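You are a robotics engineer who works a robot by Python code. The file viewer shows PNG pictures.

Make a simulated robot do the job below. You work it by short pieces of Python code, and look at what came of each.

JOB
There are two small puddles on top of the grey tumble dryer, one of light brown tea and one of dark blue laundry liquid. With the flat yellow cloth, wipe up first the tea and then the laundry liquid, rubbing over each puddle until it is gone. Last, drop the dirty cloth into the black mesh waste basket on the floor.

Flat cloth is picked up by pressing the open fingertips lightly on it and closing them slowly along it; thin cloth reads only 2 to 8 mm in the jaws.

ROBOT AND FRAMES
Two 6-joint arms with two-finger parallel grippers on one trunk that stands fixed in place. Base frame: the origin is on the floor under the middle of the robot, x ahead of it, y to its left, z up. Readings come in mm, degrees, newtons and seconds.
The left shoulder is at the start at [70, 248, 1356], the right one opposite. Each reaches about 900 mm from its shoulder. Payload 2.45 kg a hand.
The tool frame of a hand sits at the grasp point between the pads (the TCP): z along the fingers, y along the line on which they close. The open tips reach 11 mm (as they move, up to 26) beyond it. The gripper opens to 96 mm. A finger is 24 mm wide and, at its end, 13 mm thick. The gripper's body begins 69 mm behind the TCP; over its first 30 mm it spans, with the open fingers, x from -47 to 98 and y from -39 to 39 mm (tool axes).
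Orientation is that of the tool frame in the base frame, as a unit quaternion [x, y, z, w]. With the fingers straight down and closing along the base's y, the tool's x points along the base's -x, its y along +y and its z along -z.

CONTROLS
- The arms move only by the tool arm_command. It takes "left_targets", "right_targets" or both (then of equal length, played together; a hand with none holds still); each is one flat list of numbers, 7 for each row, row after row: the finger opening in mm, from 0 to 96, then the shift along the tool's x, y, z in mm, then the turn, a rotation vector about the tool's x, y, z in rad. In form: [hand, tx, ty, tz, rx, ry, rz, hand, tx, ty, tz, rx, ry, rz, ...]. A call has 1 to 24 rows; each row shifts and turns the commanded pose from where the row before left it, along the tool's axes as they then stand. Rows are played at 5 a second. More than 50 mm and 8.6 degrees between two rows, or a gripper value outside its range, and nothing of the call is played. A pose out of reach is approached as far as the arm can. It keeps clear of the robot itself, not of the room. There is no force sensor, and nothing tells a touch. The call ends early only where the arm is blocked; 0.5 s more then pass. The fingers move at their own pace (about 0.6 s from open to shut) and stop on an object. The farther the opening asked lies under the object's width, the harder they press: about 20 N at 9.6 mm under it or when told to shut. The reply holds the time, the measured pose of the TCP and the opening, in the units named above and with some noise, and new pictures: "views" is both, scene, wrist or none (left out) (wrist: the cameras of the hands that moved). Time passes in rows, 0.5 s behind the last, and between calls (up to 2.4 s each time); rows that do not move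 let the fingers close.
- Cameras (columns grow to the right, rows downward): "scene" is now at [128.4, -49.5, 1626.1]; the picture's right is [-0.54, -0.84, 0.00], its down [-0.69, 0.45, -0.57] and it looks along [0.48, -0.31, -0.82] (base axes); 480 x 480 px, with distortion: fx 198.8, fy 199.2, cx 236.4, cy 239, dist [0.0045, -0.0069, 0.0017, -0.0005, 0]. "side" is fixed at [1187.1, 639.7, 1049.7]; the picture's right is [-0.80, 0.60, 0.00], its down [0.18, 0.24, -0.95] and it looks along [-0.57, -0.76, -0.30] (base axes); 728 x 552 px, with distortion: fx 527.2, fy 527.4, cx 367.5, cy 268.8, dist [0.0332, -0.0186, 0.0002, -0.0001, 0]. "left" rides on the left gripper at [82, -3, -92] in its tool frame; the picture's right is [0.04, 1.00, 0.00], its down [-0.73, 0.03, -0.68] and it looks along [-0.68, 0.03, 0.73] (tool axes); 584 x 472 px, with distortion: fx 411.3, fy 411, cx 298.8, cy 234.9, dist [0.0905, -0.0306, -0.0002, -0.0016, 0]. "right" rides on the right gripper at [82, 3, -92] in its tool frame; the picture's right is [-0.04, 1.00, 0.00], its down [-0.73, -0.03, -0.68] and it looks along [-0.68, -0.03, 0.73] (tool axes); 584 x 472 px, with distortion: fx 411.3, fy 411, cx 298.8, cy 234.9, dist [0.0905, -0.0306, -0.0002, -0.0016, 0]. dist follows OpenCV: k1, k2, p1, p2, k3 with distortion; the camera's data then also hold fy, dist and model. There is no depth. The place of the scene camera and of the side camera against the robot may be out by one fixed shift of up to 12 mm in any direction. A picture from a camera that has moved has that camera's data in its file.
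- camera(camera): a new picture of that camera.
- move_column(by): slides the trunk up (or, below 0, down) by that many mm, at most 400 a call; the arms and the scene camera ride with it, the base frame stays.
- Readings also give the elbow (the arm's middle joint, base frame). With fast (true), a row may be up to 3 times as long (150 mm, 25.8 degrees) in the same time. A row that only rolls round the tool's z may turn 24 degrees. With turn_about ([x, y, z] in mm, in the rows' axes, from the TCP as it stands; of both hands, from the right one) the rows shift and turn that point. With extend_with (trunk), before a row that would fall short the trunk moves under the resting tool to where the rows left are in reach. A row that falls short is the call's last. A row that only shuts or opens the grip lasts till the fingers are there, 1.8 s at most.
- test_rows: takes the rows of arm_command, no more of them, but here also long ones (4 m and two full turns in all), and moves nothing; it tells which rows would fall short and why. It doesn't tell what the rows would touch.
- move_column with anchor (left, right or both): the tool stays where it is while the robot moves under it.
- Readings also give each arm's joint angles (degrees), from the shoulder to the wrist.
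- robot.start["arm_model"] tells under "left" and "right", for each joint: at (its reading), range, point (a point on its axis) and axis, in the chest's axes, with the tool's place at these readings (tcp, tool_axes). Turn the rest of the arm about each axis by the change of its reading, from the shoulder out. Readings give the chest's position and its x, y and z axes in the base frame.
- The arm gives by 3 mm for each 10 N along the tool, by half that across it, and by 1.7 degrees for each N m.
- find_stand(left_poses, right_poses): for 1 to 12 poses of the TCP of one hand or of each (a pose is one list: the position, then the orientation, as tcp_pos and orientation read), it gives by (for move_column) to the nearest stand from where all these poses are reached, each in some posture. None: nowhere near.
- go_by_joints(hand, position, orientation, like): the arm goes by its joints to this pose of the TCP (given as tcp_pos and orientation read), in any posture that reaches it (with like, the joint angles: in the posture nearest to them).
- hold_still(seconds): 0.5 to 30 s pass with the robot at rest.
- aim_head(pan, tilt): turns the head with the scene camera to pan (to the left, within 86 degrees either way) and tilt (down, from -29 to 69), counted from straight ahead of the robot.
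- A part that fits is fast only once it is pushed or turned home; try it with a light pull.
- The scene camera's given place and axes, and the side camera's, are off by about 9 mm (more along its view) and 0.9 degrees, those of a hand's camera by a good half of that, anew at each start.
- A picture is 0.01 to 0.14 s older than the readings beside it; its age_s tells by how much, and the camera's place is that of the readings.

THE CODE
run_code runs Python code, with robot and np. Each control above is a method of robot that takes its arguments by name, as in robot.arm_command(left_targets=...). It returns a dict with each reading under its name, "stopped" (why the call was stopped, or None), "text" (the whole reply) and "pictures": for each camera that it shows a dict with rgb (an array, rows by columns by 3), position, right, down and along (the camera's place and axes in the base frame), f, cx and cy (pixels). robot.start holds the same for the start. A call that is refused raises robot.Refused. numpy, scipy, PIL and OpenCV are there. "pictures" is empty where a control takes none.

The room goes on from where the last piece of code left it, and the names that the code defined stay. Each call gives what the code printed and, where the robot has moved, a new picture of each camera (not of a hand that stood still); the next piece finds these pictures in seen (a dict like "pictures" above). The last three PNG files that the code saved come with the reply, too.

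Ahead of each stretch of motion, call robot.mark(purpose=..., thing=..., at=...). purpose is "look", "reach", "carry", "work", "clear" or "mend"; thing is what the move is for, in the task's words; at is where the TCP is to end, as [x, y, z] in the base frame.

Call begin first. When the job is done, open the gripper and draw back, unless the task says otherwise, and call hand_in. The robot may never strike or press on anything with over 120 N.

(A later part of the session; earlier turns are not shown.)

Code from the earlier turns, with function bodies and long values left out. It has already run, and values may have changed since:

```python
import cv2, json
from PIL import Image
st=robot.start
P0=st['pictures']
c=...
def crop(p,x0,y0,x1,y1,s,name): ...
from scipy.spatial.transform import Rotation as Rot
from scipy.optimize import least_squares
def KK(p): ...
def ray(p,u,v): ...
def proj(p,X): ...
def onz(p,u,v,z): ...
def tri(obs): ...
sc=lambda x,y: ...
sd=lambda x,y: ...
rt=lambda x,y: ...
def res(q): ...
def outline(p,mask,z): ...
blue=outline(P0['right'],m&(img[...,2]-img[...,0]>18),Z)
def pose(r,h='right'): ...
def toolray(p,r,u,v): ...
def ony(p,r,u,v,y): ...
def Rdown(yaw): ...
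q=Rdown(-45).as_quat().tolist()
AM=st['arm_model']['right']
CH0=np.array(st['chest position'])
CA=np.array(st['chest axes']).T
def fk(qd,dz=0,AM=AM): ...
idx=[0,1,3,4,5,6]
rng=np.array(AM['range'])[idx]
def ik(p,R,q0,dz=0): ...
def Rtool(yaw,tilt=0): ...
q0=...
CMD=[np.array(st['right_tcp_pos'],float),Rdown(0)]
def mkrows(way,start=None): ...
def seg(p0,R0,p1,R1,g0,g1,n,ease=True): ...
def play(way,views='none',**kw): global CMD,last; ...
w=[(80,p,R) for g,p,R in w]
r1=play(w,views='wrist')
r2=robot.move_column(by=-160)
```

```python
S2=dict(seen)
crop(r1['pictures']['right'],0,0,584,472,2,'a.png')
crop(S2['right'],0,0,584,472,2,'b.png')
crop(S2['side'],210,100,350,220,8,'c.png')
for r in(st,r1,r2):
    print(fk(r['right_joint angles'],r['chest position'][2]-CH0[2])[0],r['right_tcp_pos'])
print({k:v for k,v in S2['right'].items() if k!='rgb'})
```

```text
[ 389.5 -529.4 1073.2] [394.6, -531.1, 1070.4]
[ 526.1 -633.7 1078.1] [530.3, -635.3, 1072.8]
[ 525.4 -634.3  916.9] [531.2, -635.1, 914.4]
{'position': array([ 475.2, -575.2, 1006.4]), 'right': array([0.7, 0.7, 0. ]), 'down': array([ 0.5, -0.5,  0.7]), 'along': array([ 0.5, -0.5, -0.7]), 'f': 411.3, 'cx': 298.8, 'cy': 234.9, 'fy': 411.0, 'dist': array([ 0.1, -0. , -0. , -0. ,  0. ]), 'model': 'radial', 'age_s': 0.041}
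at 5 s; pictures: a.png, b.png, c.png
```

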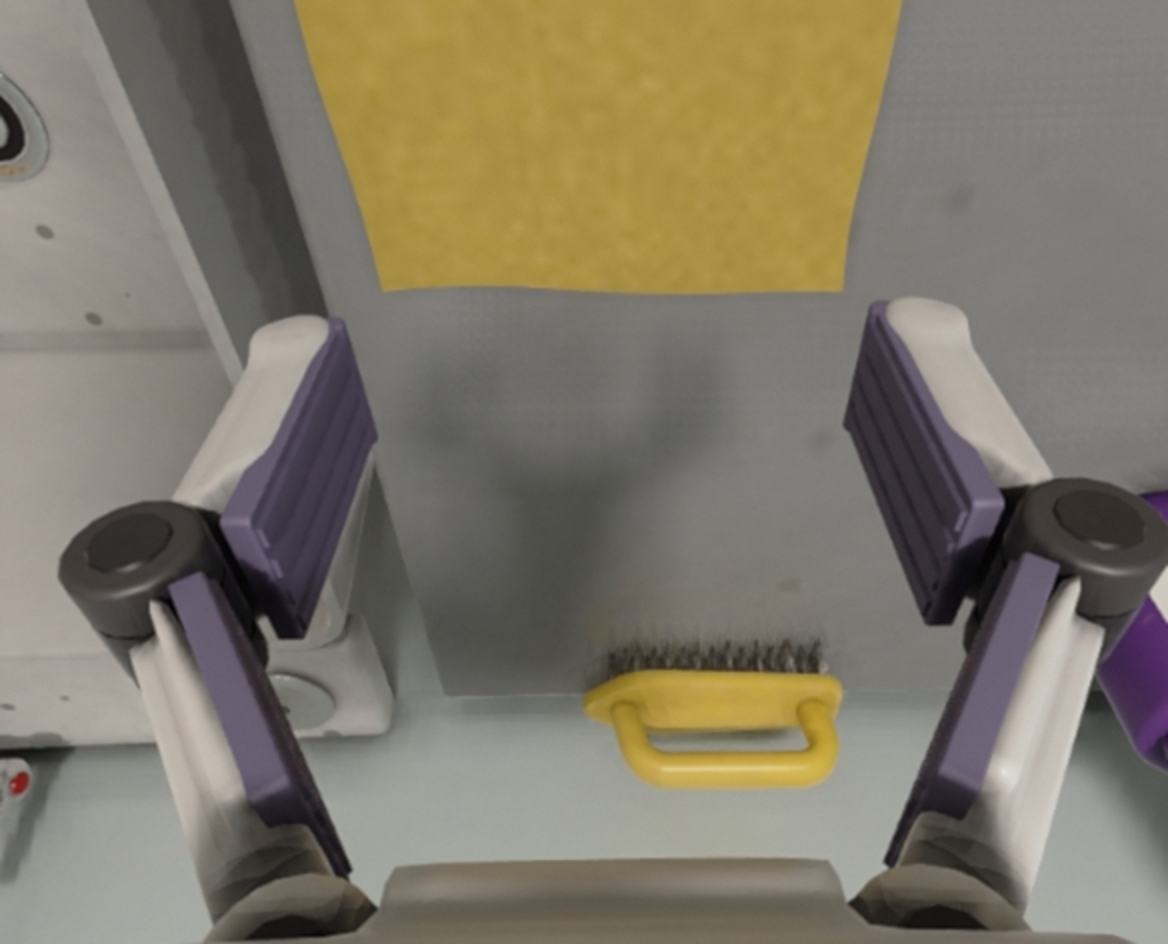

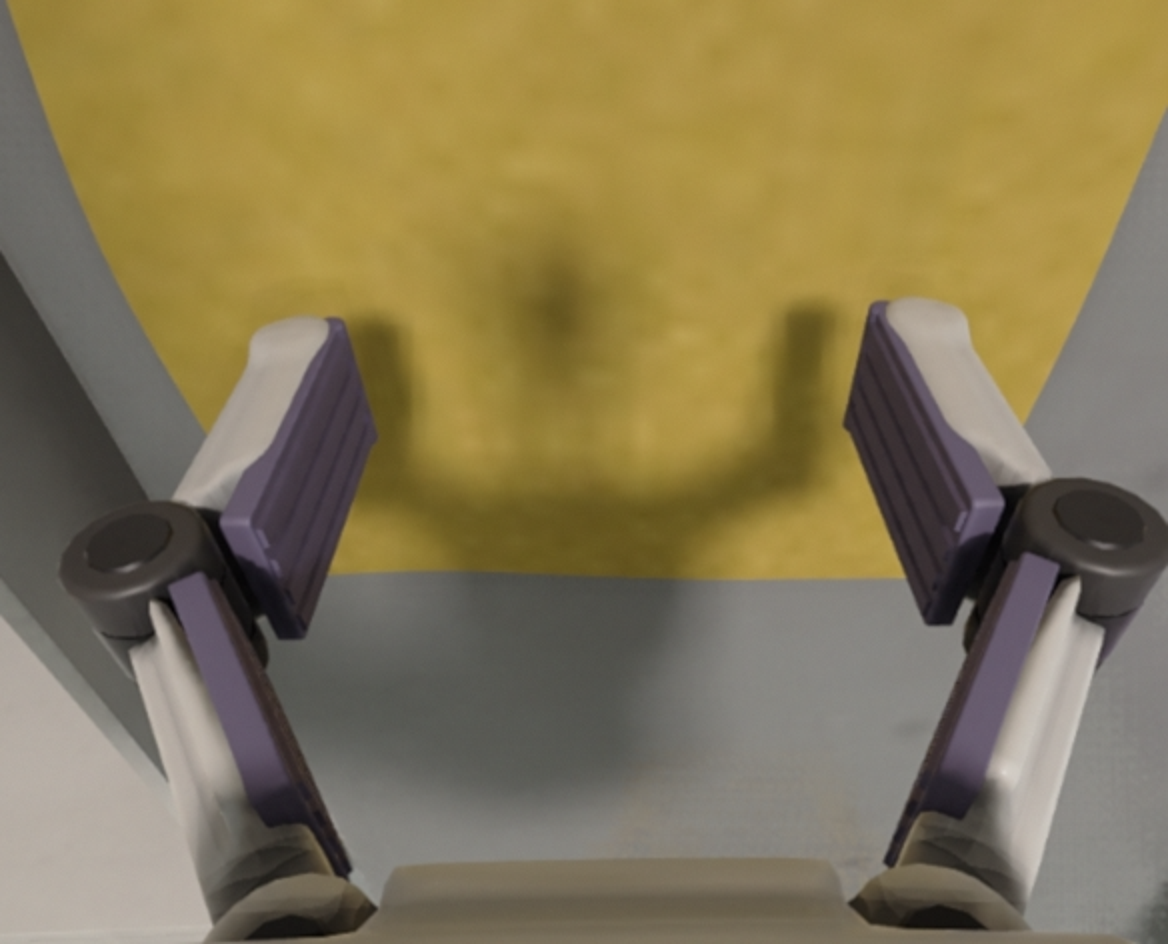

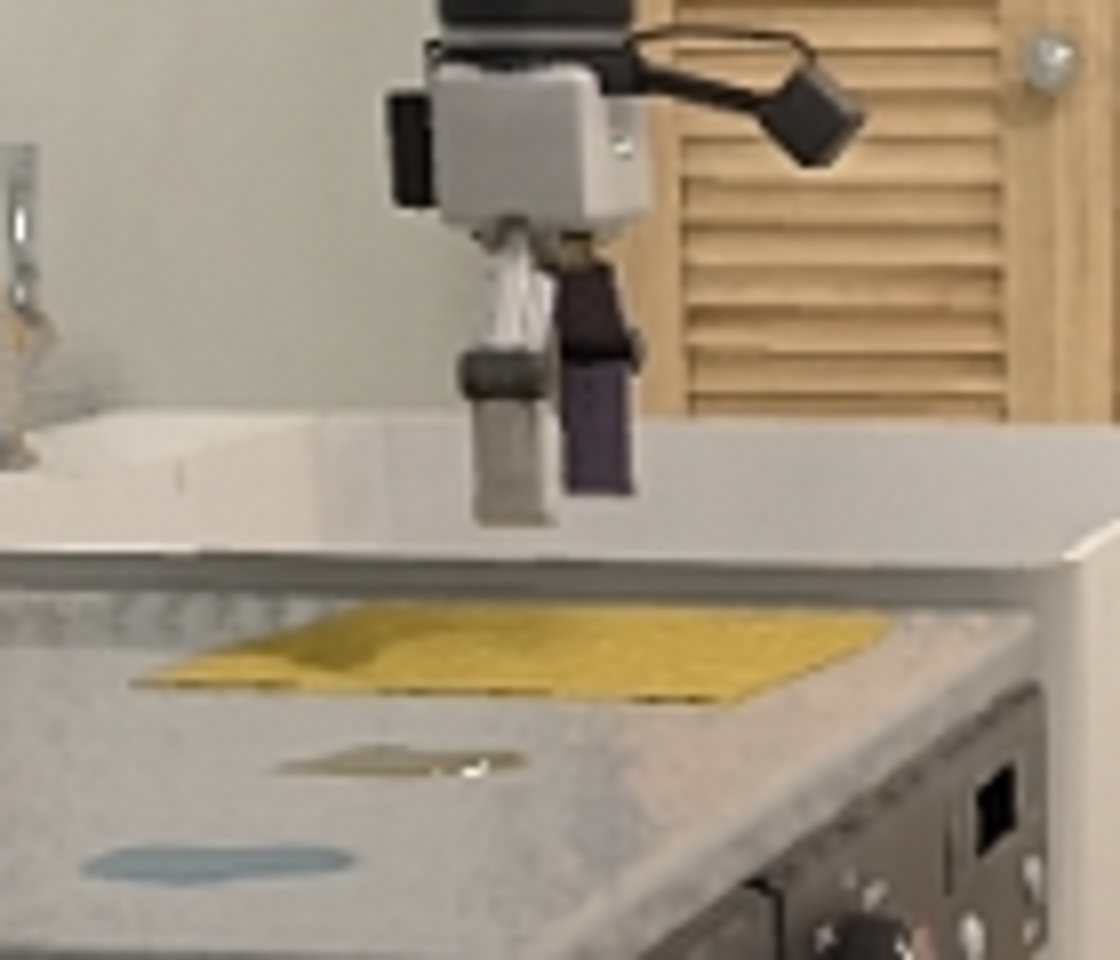

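```python
A=r1['pictures']['right'];B=S2['right']
h=lambda p,x,y:(p,x/2-.5,y/2-.5)
print(tri([h(A,843,291),rt(425,570)]),tri([h(A,383,292),rt(68,374)]))
for nm,(x,y),s in[('L tip near',(340,319),-1),('L tip far',(378,438),-1),('L root near',(250,520),-1),('L root far',(303,637),-1),('R tip near',(873,303),1),('R tip far',(844,427),1),('R root near',(972,502),1),('R root far',(927,623),1)]:
    print(nm,ony(B,r2,x/2-.5,y/2-.5,40*s))
def ymask(p):
    i=p['rgb'].astype(int);return (i[...,0]-i[...,2]>45)&(i[...,1]-i[...,2]>35)
# cloth edges in B against the outline in the start picture, by height
from scipy.spatial import cKDTree
for z in range(846,862,2):
    o0=outline(P0['right'],ymask(P0['right']),z);oA=outline(A,ymask(A),z)
    pts=[(10,10),(55,140),(110,280),(190,410),(340,574),(500,572),(700,578),(890,578),(1035,410),(1100,265),(1160,120)]
    X=np.array([onz(B,x/2-.5,y/2-.5,z) for x,y in pts])
    e1=np.array([.7071,.7071,0]);e2=np.array([.7071,-.7071,0])
    def ext(o,d):
        m=np.abs(o@e2-d)<2;return (o[m]@e1).min(),(o[m]@e1).max()
    d=X[1]@e2; d2=X[9]@e2
    print(z,'B width',round((X[9]-X[1])@e1,1),'A',round(ext(oA,d2)[1]-ext(oA,d)[0],1),'0',round(ext(o0,d2)[1]-ext(o0,d)[0],1),'back',round(X[6]@e2,1),round(onz(*h(A,680,294),z)@e2,1))
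print('side tips',proj(S2['side'],[np.array(r2['right_tcp_pos'])+[0,0,-17.3]+s*46*e1 for s in(1,-1)]), (210+515/8-.5,100+525/8-.5),(210+598/8-.5,100+494/8-.5))
print('cloth centre px',proj(S2['side'],[[533,-636,z] for z in(850,854,858)]))
cs=np.array([(210+x/8-.5,100+y/8-.5) for x,y in[(130,685),(740,703),(895,620),(370,603)]])
hh=np.c_[cs,np.ones(4)];c=np.cross(np.cross(hh[0],hh[2]),np.cross(hh[1],hh[3]));print(c/c[2])
```

```text
(array([ 683.9, -644.1,  843. ]), [1.0, 1.0]) (array([ 535.2, -779.3,  846.4]), [0.3, 0.3])
L tip near [ 13.1 -40.   18.9]
L tip far [-12.  -40.   19.9]
L root near [ 14.2 -40.  -25.3]
L root far [ -7.7 -40.  -25.7]
R tip near [16.4 40.  12.8]
R tip far [-7.6 40.  13.5]
R root near [ 17.5  40.  -29.1]
R root far [ -3.6  40.  -29.2]
Traceback (most recent call last):
  File "code9", line 19, in <module>
    print(z,'B width',round((X[9]-X[1])@e1,1),'A',round(ext(oA,d2)[1]-ext(oA,d)[0],1),'0',round(ext(o0,d2)[1]-ext(o0,d)[0],1),'back',round(X[6]@e2,1),round(onz(*h(A,680,294),z)@e2,1))
                                                                      ~~~^^^^^^
  File "code9", line 17, in ext
    m=np.abs(o@e2-d)<2;return (o[m]@e1).min(),(o[m]@e1).max()
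                              ~~~~~~~~~~~~~^^
ValueError: zero-size array to reduction operation minimum which has no identity
at 5 s; pictures: none, as the robot has not moved
```

```python
def ext(o,d):
    m=np.abs(o@e2-d)<2
    return ((o[m]@e1).min(),(o[m]@e1).max()) if m.any() else (np.nan,np.nan)
def cm(p):
    return ymask(p)
for z in range(842,862,2):
    o0=outline(P0['right'],ymask(P0['right']),z);oA=outline(A,ymask(A),z)
    X=np.array([onz(B,x/2-.5,y/2-.5,z) for x,y in pts])
    d=X[3]@e2; d2=X[8]@e2
    print(z,'B width',round((X[8]-X[3])@e1,1),'A',round(ext(oA,d2)[1]-ext(oA,d)[0],1),'0',round(ext(o0,d2)[1]-ext(o0,d)[0],1),'back',round(X[6]@e2,1),round(onz(*h(A,680,294),z)@e2,1), 'mid',round((X[8]+X[3])@e1/2,1))
print('tcp e1,e2',np.array(r2['right_tcp_pos'])@e1,np.array(r2['right_tcp_pos'])@e2)
print('side tips',proj(S2['side'],[np.array(r2['right_tcp_pos'])+[0,0,-17.5]+s*46*e1 for s in(1,-1)]), (210+515/8-.5,100+525/8-.5),(210+598/8-.5,100+494/8-.5))
print('cloth centre px',proj(S2['side'],[[533,-636,z] for z in(850,854,858)]))
cs=np.array([(210+x/8-.5,100+y/8-.5) for x,y in[(130,685),(740,703),(895,620),(370,603)]])
hh=np.c_[cs,np.ones(4)];c=np.cross(np.cross(hh[0],hh[2]),np.cross(hh[1],hh[3]));print(c/c[2])
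```

```text
842 B width 211.1 A 204.3 0 202.8 back 941.4 937.4 mid -72.2
844 B width 208.5 A 203.2 0 201.6 back 939.0 936.2 mid -72.2
846 B width 205.9 A 202.0 0 200.3 back 936.6 935.0 mid -72.2
848 B width 203.4 A 200.8 0 199.1 back 934.1 933.8 mid -72.2
850 B width 200.8 A 199.9 0 197.8 back 931.7 932.6 mid -72.1
852 B width 198.2 A 199.0 0 196.5 back 929.3 931.4 mid -72.1
854 B width 195.7 A 197.7 0 195.3 back 926.9 930.2 mid -72.1
856 B width 193.1 A 196.6 0 194.0 back 924.5 929.0 mid -72.1
858 B width 190.5 A 195.4 0 192.7 back 922.1 927.8 mid -72.1
860 B width 188.0 A 194.2 0 191.5 back 919.6 926.6 mid -72.1
tcp e1,e2 -73.46769 824.6907299999999
side tips [[269.2 165.7]
 [279.8 161.9]] (273.875, 165.125) (284.25, 161.25)
cloth centre px [[274.8 181.7]
 [274.7 180.2]
 [274.7 178.6]]
[277.4 180.7   1. ]
at 5 s; pictures: none, as the robot has not moved
```

```python
CMD=[np.array([531.0,-635.2,913.8]),Rtool(-45)]
robot.mark(purpose='reach',thing='flat yellow cloth',at=[533,-637,868])
w=[(80,[531+2*s,-635.2-2*s,913.8-46.8*s],Rtool(-45)) for s in(.25,.55,.78,.92,1)]
r3=play(w,views='none')
print(fk(r3['right_joint angles'],r3['chest position'][2]-CH0[2])[0], r3['right_joint angles'])
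```

```text
t 6.6 stopped None cmd [ 533.  -637.2  867. ] meas [ 534.3 -637.3  867.4] err [ 1.3 -0.1  0.4] rot [-0.1  0.  -0. ] gap 80.8 chest [4.7, -1.5, 1197.8]
[ 529.6 -636.1  871.8] [114.7, 46.5, 0.0, 65.3, -25.4, -44.8, 19.7]
at 7 s; pictures: scene, right, side
```

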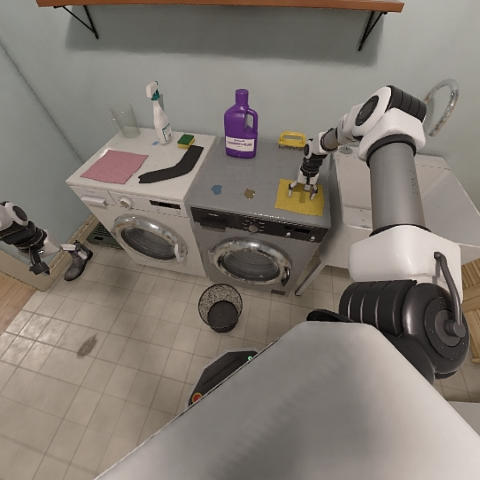

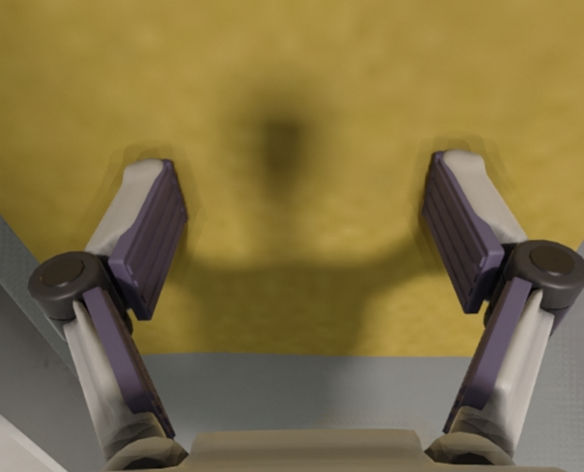

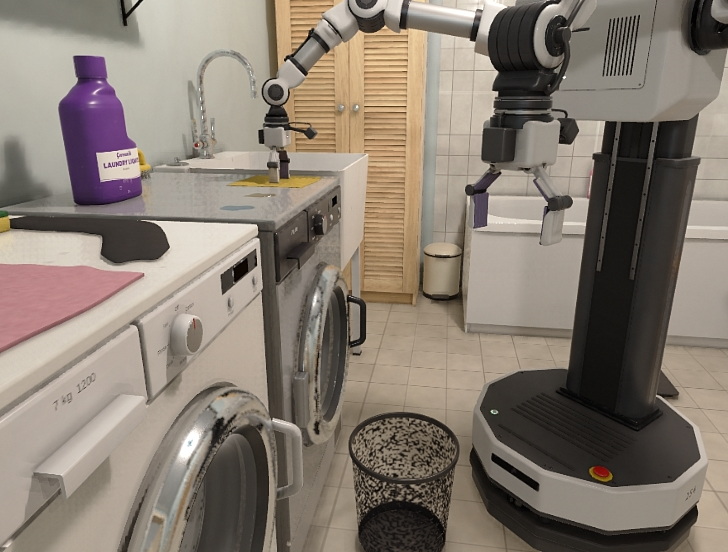

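```python
def extn(g,L=52.): 
    off=48-np.sqrt(L*L-(L-15)**2);return 26-(L-np.sqrt(L*L-(g/2-off)**2))
gs=[75,69,63,57,51,44,37,30,23,16,9,0,0]
w=[(g,[533,-637.2,865.8+extn(max(g,4))-extn(80)],Rtool(-45)) for g in gs]
print([round(x[1][2],1) for x in w])
r4=play(w)
```

```text
[np.float64(867.3), np.float64(868.9), np.float64(870.3), np.float64(871.5), np.float64(872.4), np.float64(873.3), np.float64(873.9), np.float64(874.2), np.float64(874.3), np.float64(874.2), np.float64(873.9), np.float64(873.5), np.float64(873.5)]
t 16.0 stopped None cmd [ 533.  -637.2  873.5] meas [ 535.  -637.   876.5] err [2.  0.2 3. ] rot [ 0.  0. -0.] gap 2.6 chest [3.9, -0.4, 1197.7]
at 16 s; pictures: scene, right, side
```

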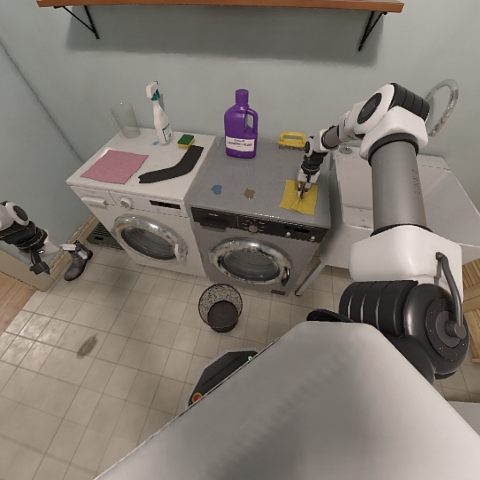

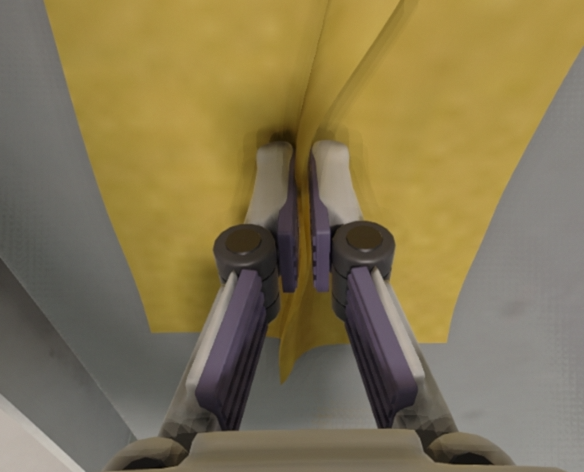

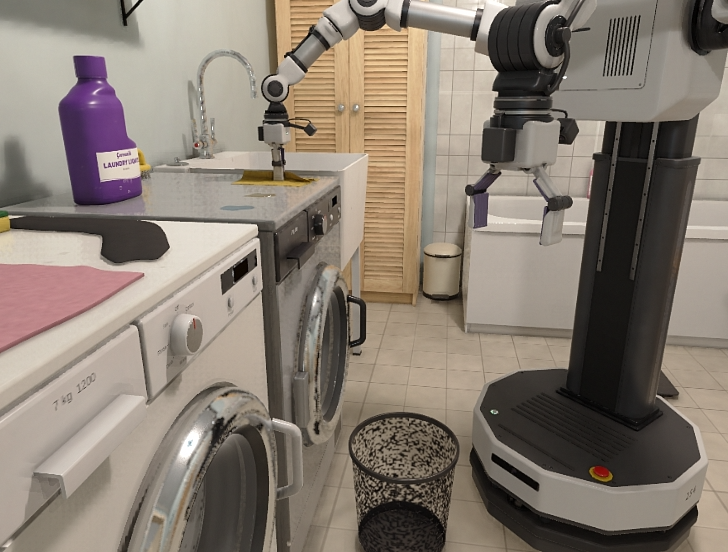

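```python
TEA=np.array([663.,-462.5,0]);BLUE=np.array([766.,-356.5,0])
robot.mark(purpose='carry',thing='yellow cloth to the tea puddle',at=[663,-462,876])
p0=CMD[0].copy();p1=np.array([661.5,-462.5,874.0])
w=[]
for s,z in((.01,886),(.10,897),(.27,902),(.47,903),(.67,902),(.84,897),(.95,888),(1,879),(1,874)):
    p=p0*(1-s)+p1*s;p[2]=z;w.append((0,p,Rtool(-45)))
print(robot.test_rows(right_targets=mkrows(w)[0])['text'])
r5=play(w)
```

```text
every row is in reach
t 18.2 stopped None cmd [ 661.5 -462.5  874. ] meas [ 661.6 -463.2  878.9] err [ 0.1 -0.7  4.9] rot [-0.1  0.1 -0. ] gap 2.6 chest [4.2, -0.4, 1197.8]
at 18 s; pictures: scene, right, side
```

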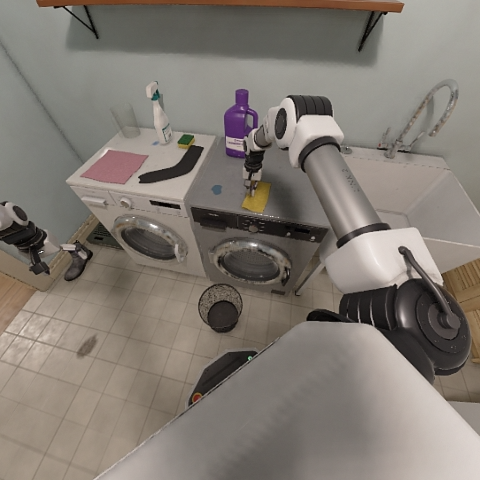

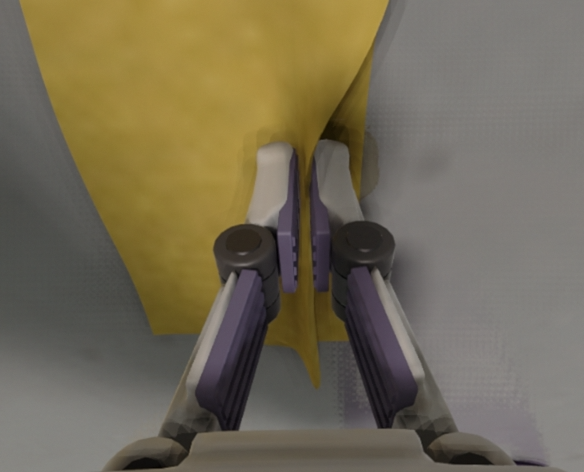

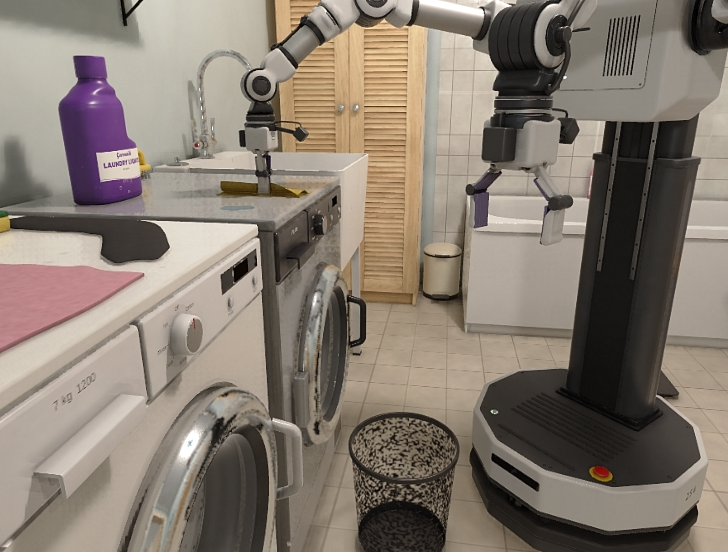

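```python
robot.mark(purpose='work',thing='wipe up the tea with the yellow cloth',at=(TEA-44*e1+[0,0,878]).round().tolist())
w=[]
for i in range(1,25):
    a=38*np.sin(2*np.pi*i/6.4); 
    if i>=23: a*=44/38
    b=np.interp(i,[0,3,6,17,20,24],[0,22,22,-22,-22,0])
    w.append((0,TEA+[-1,0.5,875.2]+a*e1+b*e2,Rtool(-45)))
print(robot.test_rows(right_targets=mkrows(w)[0])['text'])
r6=play(w)
```

```text
every row is in reach
t 23.5 stopped None cmd [ 630.9 -493.1  875.2] meas [ 630.  -492.1  877.4] err [-0.9  1.   2.2] rot [ 0.1  0.1 -0. ] gap 2.6 chest [6.0, 1.5, 1197.6]
at 24 s; pictures: scene, right, side
```

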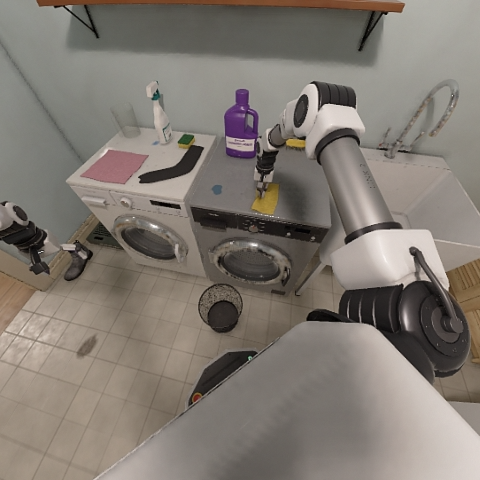

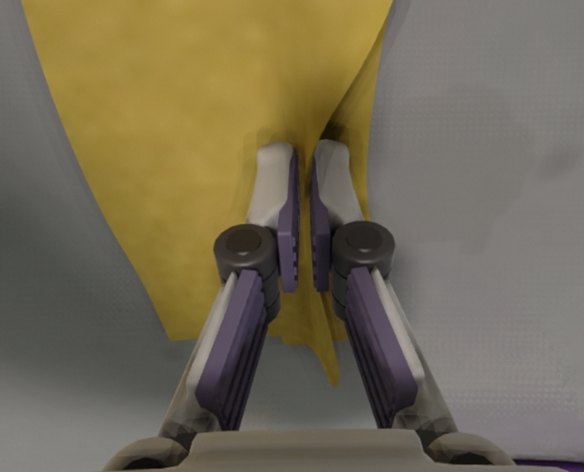

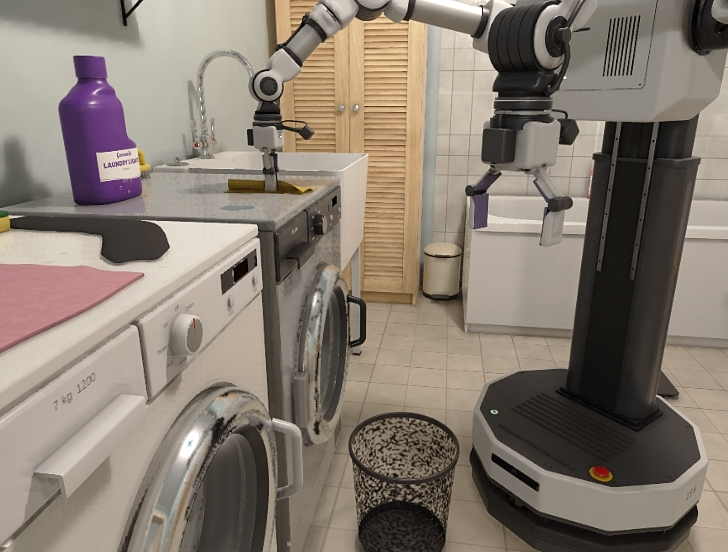

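```python
S6=dict(seen)
def enh(p,box,name,s=3,gain=6):
    x0,y0,x1,y1=box;a=p['rgb'][y0:y1,x0:x1].astype(float);a=cv2.GaussianBlur(a,(0,0),1.0)
    m=np.median(a.reshape(-1,3),0);a=np.clip((a-m)*gain+128,0,255).astype(np.uint8)
    Image.fromarray(a).resize(((x1-x0)*s,(y1-y0)*s),Image.BICUBIC).save(name)
enh(S6['right'],(340,40,584,320),'a.png')
i6=S6['right']['rgb'].astype(float);print(i6[130:190,430:490].mean((0,1)),i6[50:75,430:490].mean((0,1)),i6[265:290,430:490].mean((0,1)))
w=[]
for i in range(1,20):
    amp=np.interp(i,[0,3,16,19],[44,36,36,46])
    a=-amp*np.cos(2*np.pi*i/(19/3))
    b=np.interp(i,[0,2,5,13,16,19],[0,20,20,-20,-20,0])
    w.append((0,TEA+[-1,0.5,874.2]+a*e1+b*e2,Rtool(-45)))
robot.mark(purpose='work',thing='wipe up the tea with the yellow cloth',at=(TEA-46*e1+[0,0,877]).round().tolist())
r7=play(w,views='wrist')
enh(r7['pictures']['right'],(340,40,584,320),'b.png')
i6=r7['pictures']['right']['rgb'].astype(float);print(i6[130:190,430:490].mean((0,1)),i6[50:75,430:490].mean((0,1)),i6[265:290,430:490].mean((0,1)))
```

```text
[121.4 117.8 113.6] [128.2 124.8 121.6] [126.5 123.3 121.6]
t 27.8 stopped None cmd [ 629.5 -494.5  874.2] meas [ 630.8 -493.3  878.8] err [1.3 1.2 4.6] rot [ 0.2 -0.1 -0. ] gap 2.6 chest [5.8, 1.6, 1197.6]
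[133.6 129.9 125.5] [140.2 136.5 132.9] [138.3 134.8 133. ]
at 28 s; pictures: scene, side, a.png, b.png
```

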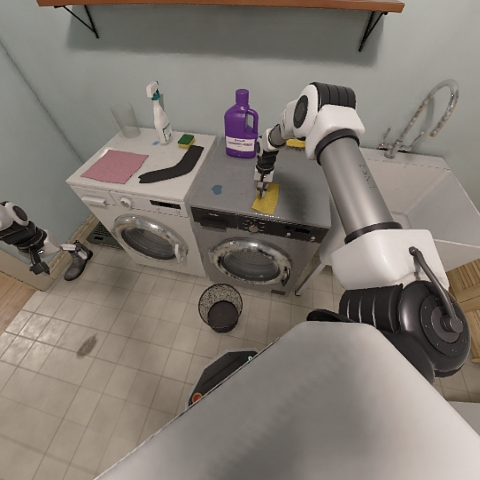

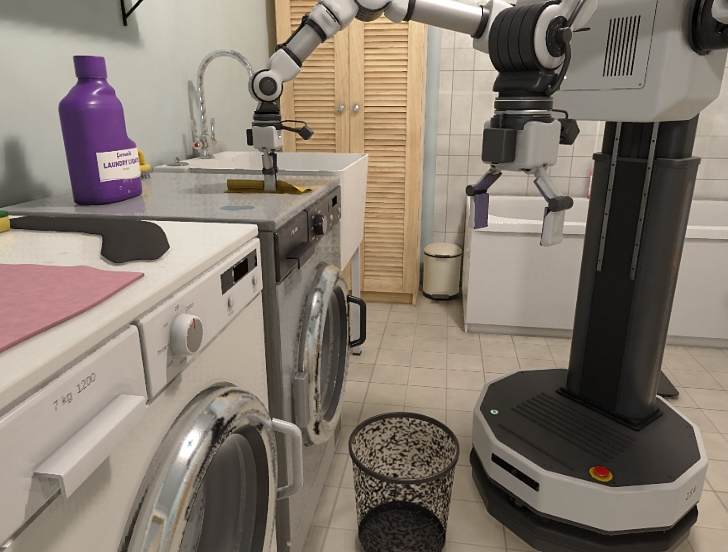

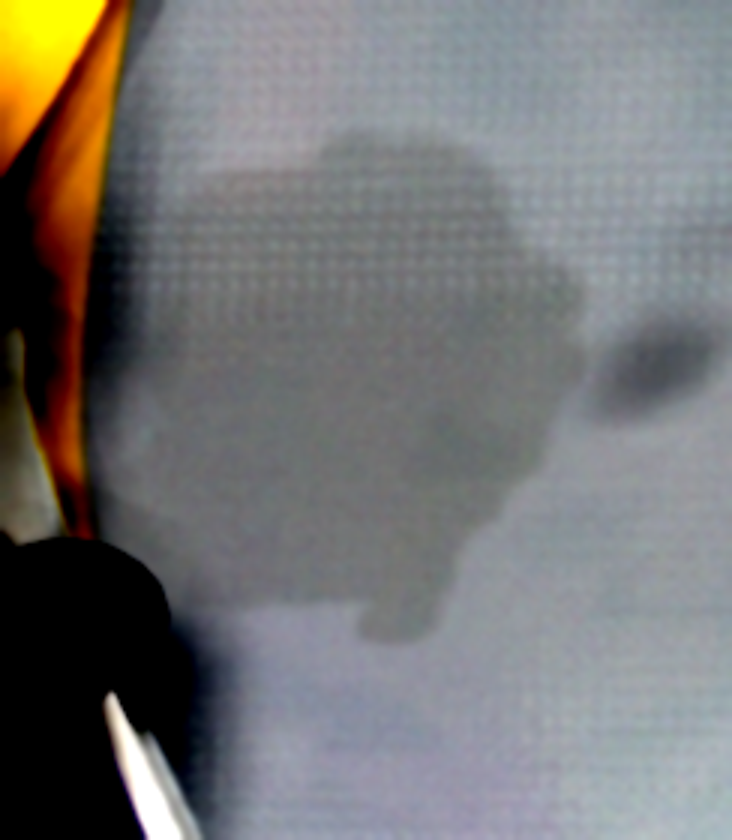

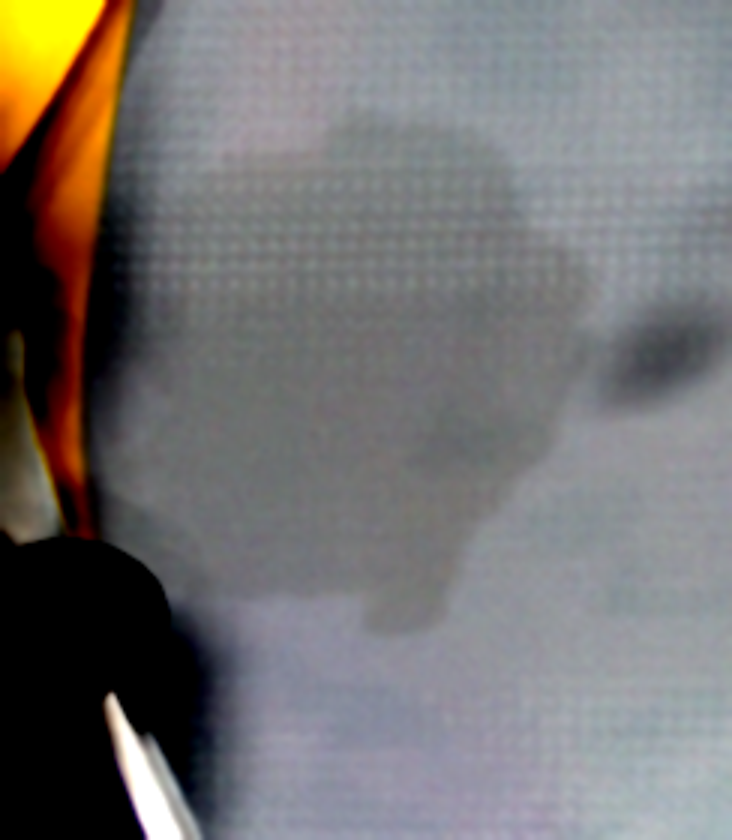

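```python
def contrast(p):
    i=p['rgb'].astype(float)
    ins=np.r_[i[200:225,455:485].reshape(-1,3),i[108:125,455:490].reshape(-1,3)].mean(0)
    out=np.r_[i[235:260,500:530].reshape(-1,3),i[52:70,455:490].reshape(-1,3)].mean(0)
    return np.round(100*(1-ins/out),2).tolist(),out
print(contrast(S6['right']),contrast(r7['pictures']['right']))
for k in range(2):
    c=robot.camera(camera='right');print(c['text'][:60],contrast(c['pictures']['right']))
i0=P0['right']['rgb'].astype(float);print('full tea',100*(1-i0[268:280,362:380].mean((0,1))/i0[235:250,362:380].mean((0,1))))
hs=robot.hold_still(seconds=4)
c=robot.camera(camera='right');print(hs['time_s'],contrast(c['pictures']['right']))
enh(c['pictures']['right'],(340,40,584,320),'a.png')
```

```text
([4.27, 4.86, 5.82], array([127.7, 124.8, 121.5])) ([3.41, 3.82, 4.66], array([139.5, 136.3, 132.8]))
taken ([3.51, 3.88, 4.64], array([129.9, 126.8, 123.5]))
taken ([3.45, 3.91, 4.64], array([133.7, 130.7, 127.2]))
full tea [19.1 27.7 46.9]
31.8 ([2.81, 3.19, 3.84], array([134.7, 131.5, 128.1]))
at 32 s; pictures: scene, side, a.png
```

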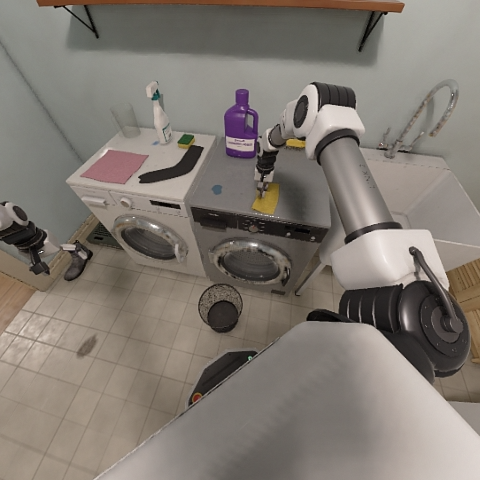

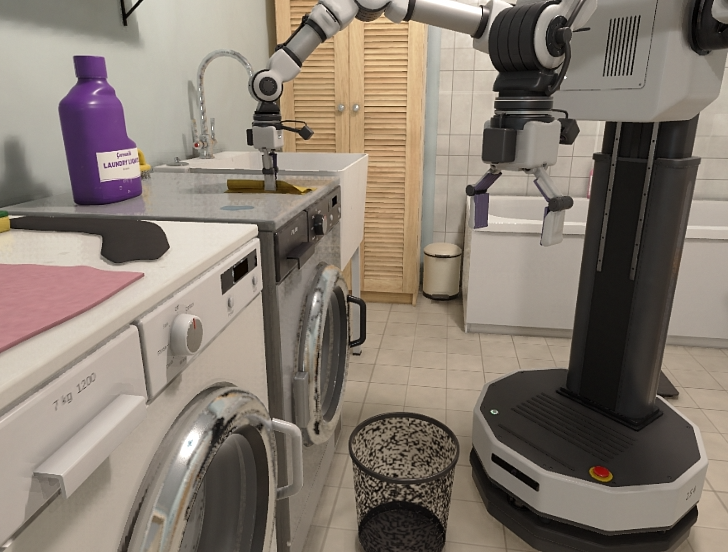

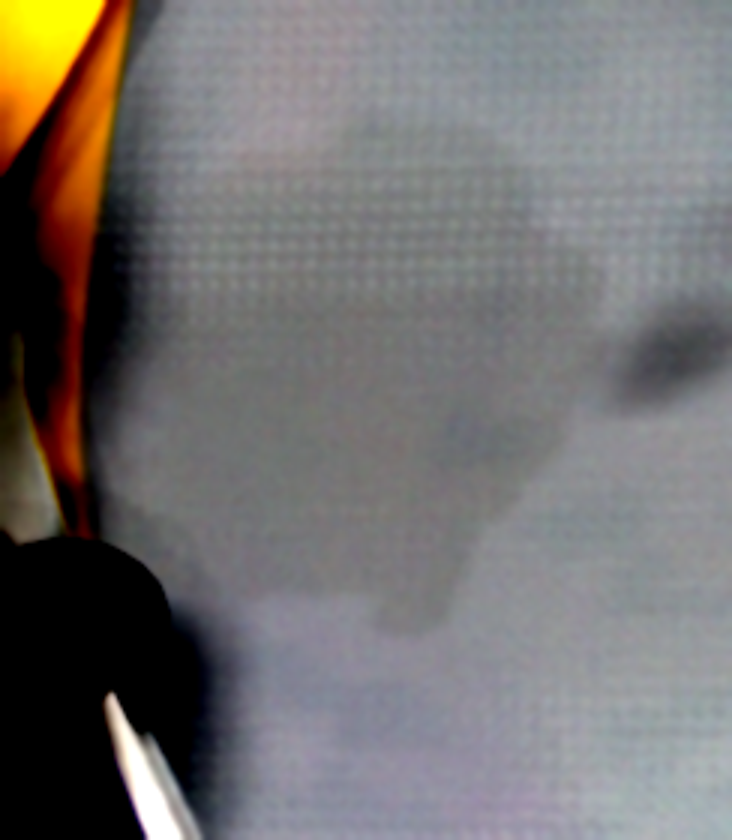

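```python
RB=Rtool(-30,21)
f1=Rdown(-30).apply([0,1,0]);f2=-Rdown(-30).apply([1,0,0])
print((blue-BLUE)[:,:2].dot(f1[:2]).min(),(blue-BLUE)[:,:2].dot(f1[:2]).max(),(blue-BLUE)[:,:2].dot(f2[:2]).min(),(blue-BLUE)[:,:2].dot(f2[:2]).max())
p0=CMD[0].copy();R0=CMD[1];p1=BLUE+[0,0,877.3]
rv=(R0.inv()*RB).as_rotvec();w=[]
for s,z in((.02,885),(.13,893),(.33,896),(.55,896),(.76,894),(.92,889),(1,882),(1,877.3)):
    p=p0*(1-s)+p1*s;p[2]=z;w.append((0,p,R0*Rot.from_rotvec(rv*s)))
def rubB(z):
    o=[]
    for i in range(1,25):
        a=36*np.sin(2*np.pi*i/6.4)
        if i>=23: a*=48/36
        b=np.interp(i,[0,3,6,17,20,24],[0,20,20,-20,-20,0])
        o.append((0,BLUE+[0,0,z]+a*f1+b*f2,RB))
    return o
t=robot.test_rows(right_targets=mkrows(w+rubB(877.3)[:12])[0])['text'];print(t)
q0=np.array(r7['right_joint angles']);el=[]
for g,p,R in w+rubB(877.3):
    q0,e=ik(p+[-5,1,4],R,q0,-158);el.append(round(q0[3]))
print(el)
if 'every row' in t:
    robot.mark(purpose='carry',thing='yellow cloth to the laundry liquid puddle',at=[766,-356,880])
    r8=play(w)
```

```text
-21.258262576807173 23.711050172210065 -30.70238841657904 30.857723553179465
every row is in reach
[64, 65, 64, 62, 59, 56, 53, 53, 43, 38, 42, 48, 50, 46, 40, 38, 44, 53, 58, 58, 54, 50, 52, 59, 65, 65, 61, 56, 52, 54, 59, 60]
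t 33.9 stopped None cmd [ 766.  -356.5  877.3] meas [ 766.4 -356.6  880.1] err [ 0.4 -0.1  2.8] rot [-0.3  0.2 -0. ] gap 2.6 chest [4.8, 1.0, 1197.2]
at 34 s; pictures: scene, right, side
```

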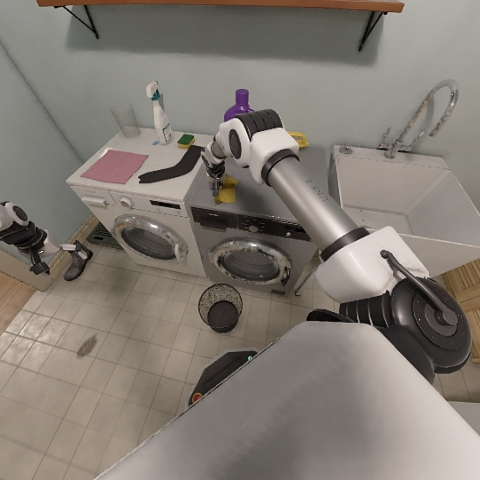

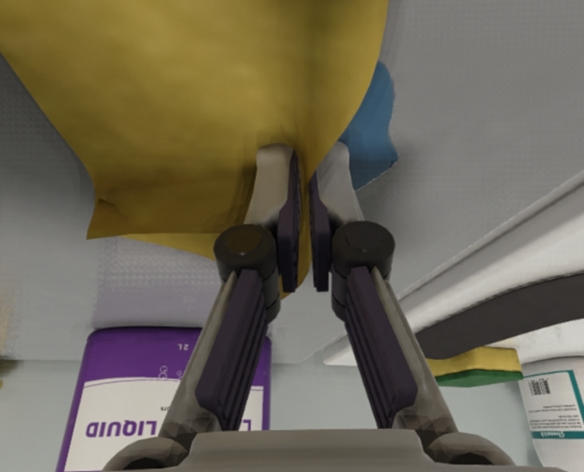

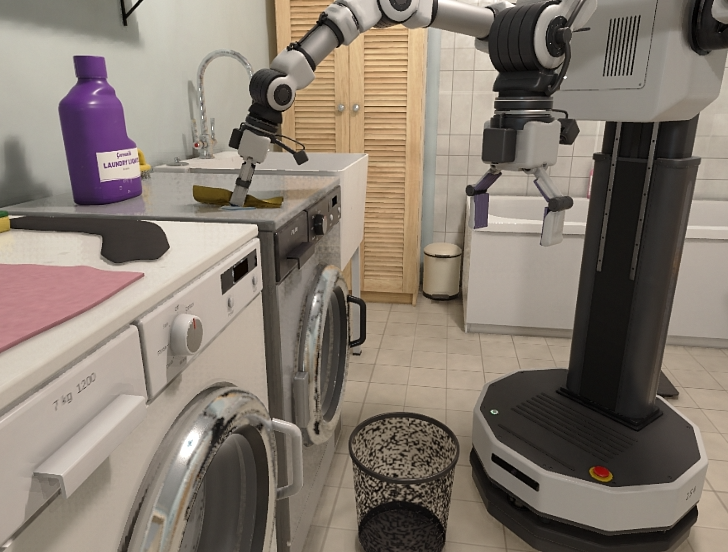

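```python
w=[]
for i in range(1,25):
    a=6+35*np.sin(2*np.pi*i/6.4)
    if i==23: a=-22
    if i==24: a=-42
    b=np.interp(i,[0,3,6,17,20,24],[0,24,24,-20,-20,0])
    w.append((0,BLUE+[0,0,876.8]+a*f1+b*f2,RB))
t=robot.test_rows(right_targets=mkrows(w)[0])['text'];print(t)
if 'every row' in t:
    robot.mark(purpose='work',thing='wipe up the laundry liquid with the yellow cloth',at=(BLUE-42*f1+[0,0,880]).round().tolist())
    r9=play(w)
```

```text
every row is in reach
t 40.0 stopped None cmd [ 745.  -392.9  876.8] meas [ 748.7 -388.7  880.1] err [3.7 4.2 3.3] rot [ 0.1 -0.1  0.1] gap 2.6 chest [5.8, 1.6, 1196.9]
at 40 s; pictures: scene, right, side
```

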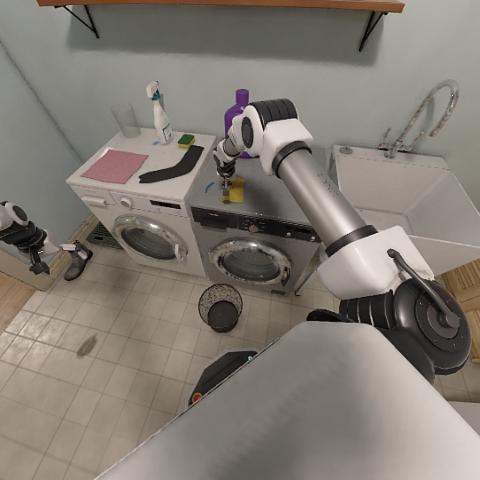

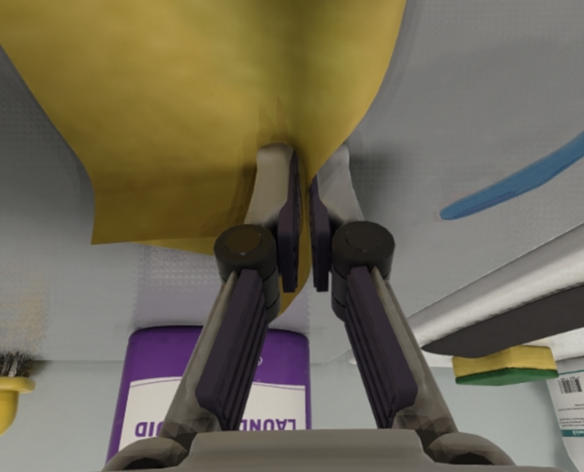

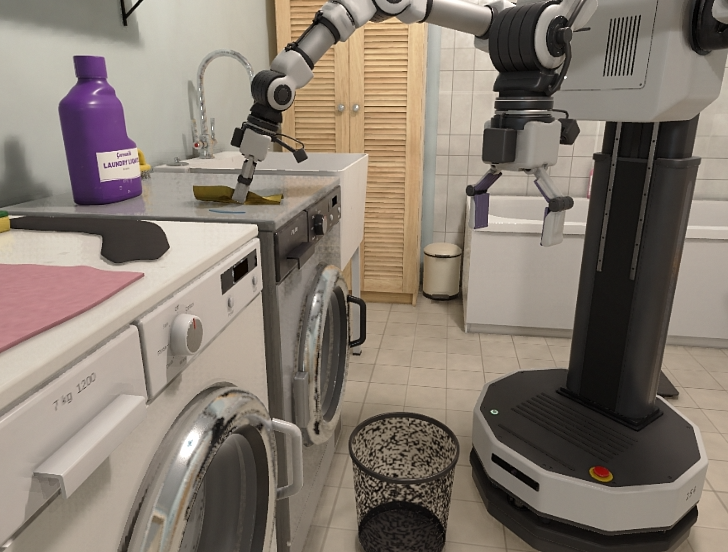

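```python
S9=dict(seen)
def bmask(p):
    i=p['rgb'].astype(int);return (i[...,2]-i[...,0]>22)&(i[...,1]-i[...,0]>10)
o=outline(S9['right'],bmask(S9['right']),850.5)
for p in o[::20]: print(p,'f',round((p-BLUE)[:2]@f1[:2]),round((p-BLUE)[:2]@f2[:2]),'e',round((p-BLUE)[:2]@e1[:2]),round((p-BLUE)[:2]@e2[:2]))
for u,v in[(584,235),(500,272),(420,318)]:
    p=onz(S9['right'],u,v,850);print('edge',p,round((p-BLUE)[:2]@e1[:2]),round((p-BLUE)[:2]@e2[:2]))
crop(S9['side'],170,150,310,240,8,'a.png');crop(S9['scene'],180,150,270,220,12,'b.png');crop(S9['right'],0,0,584,472,2,'c.png')
```

```text
[ 794.2 -310.1  850.5] f 54 1 e 53 -13
[ 799.5 -315.6  850.5] f 52 9 e 53 -5
[ 802.7 -321.6  850.5] f 49 14 e 51 1
[ 806.1 -328.   850.5] f 45 21 e 49 8
[ 809.2 -335.   850.5] f 40 27 e 46 15
[ 812.5 -342.6  850.5] f 35 33 e 43 23
[ 815.2 -350.6  850.5] f 30 40 e 39 31
[ 819.9 -359.8  850.5] f 24 48 e 36 40
[ 830.2 -357.3  850.5] f 31 56 e 45 46
[ 829.4 -348.8  850.5] f 38 51 e 50 39
[ 827.7 -340.7  850.5] f 45 46 e 55 32
[ 824.4 -332.8  850.5] f 50 39 e 58 25
[ 822.2 -325.7  850.5] f 55 33 e 62 18
[ 817.  -318.8  850.5] f 58 25 e 63 9
[ 810.9 -312.5  850.5] f 61 17 e 63 1
[ 801.5 -309.9  850.5] f 58 7 e 58 -8
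edge [ 883.2 -310.3  850. ] 116 50
edge [ 915.  -351.4  850. ] 109 102
edge [ 992.3 -422.7  850. ] 113 207
at 40 s; pictures: a.png, b.png, c.png
```

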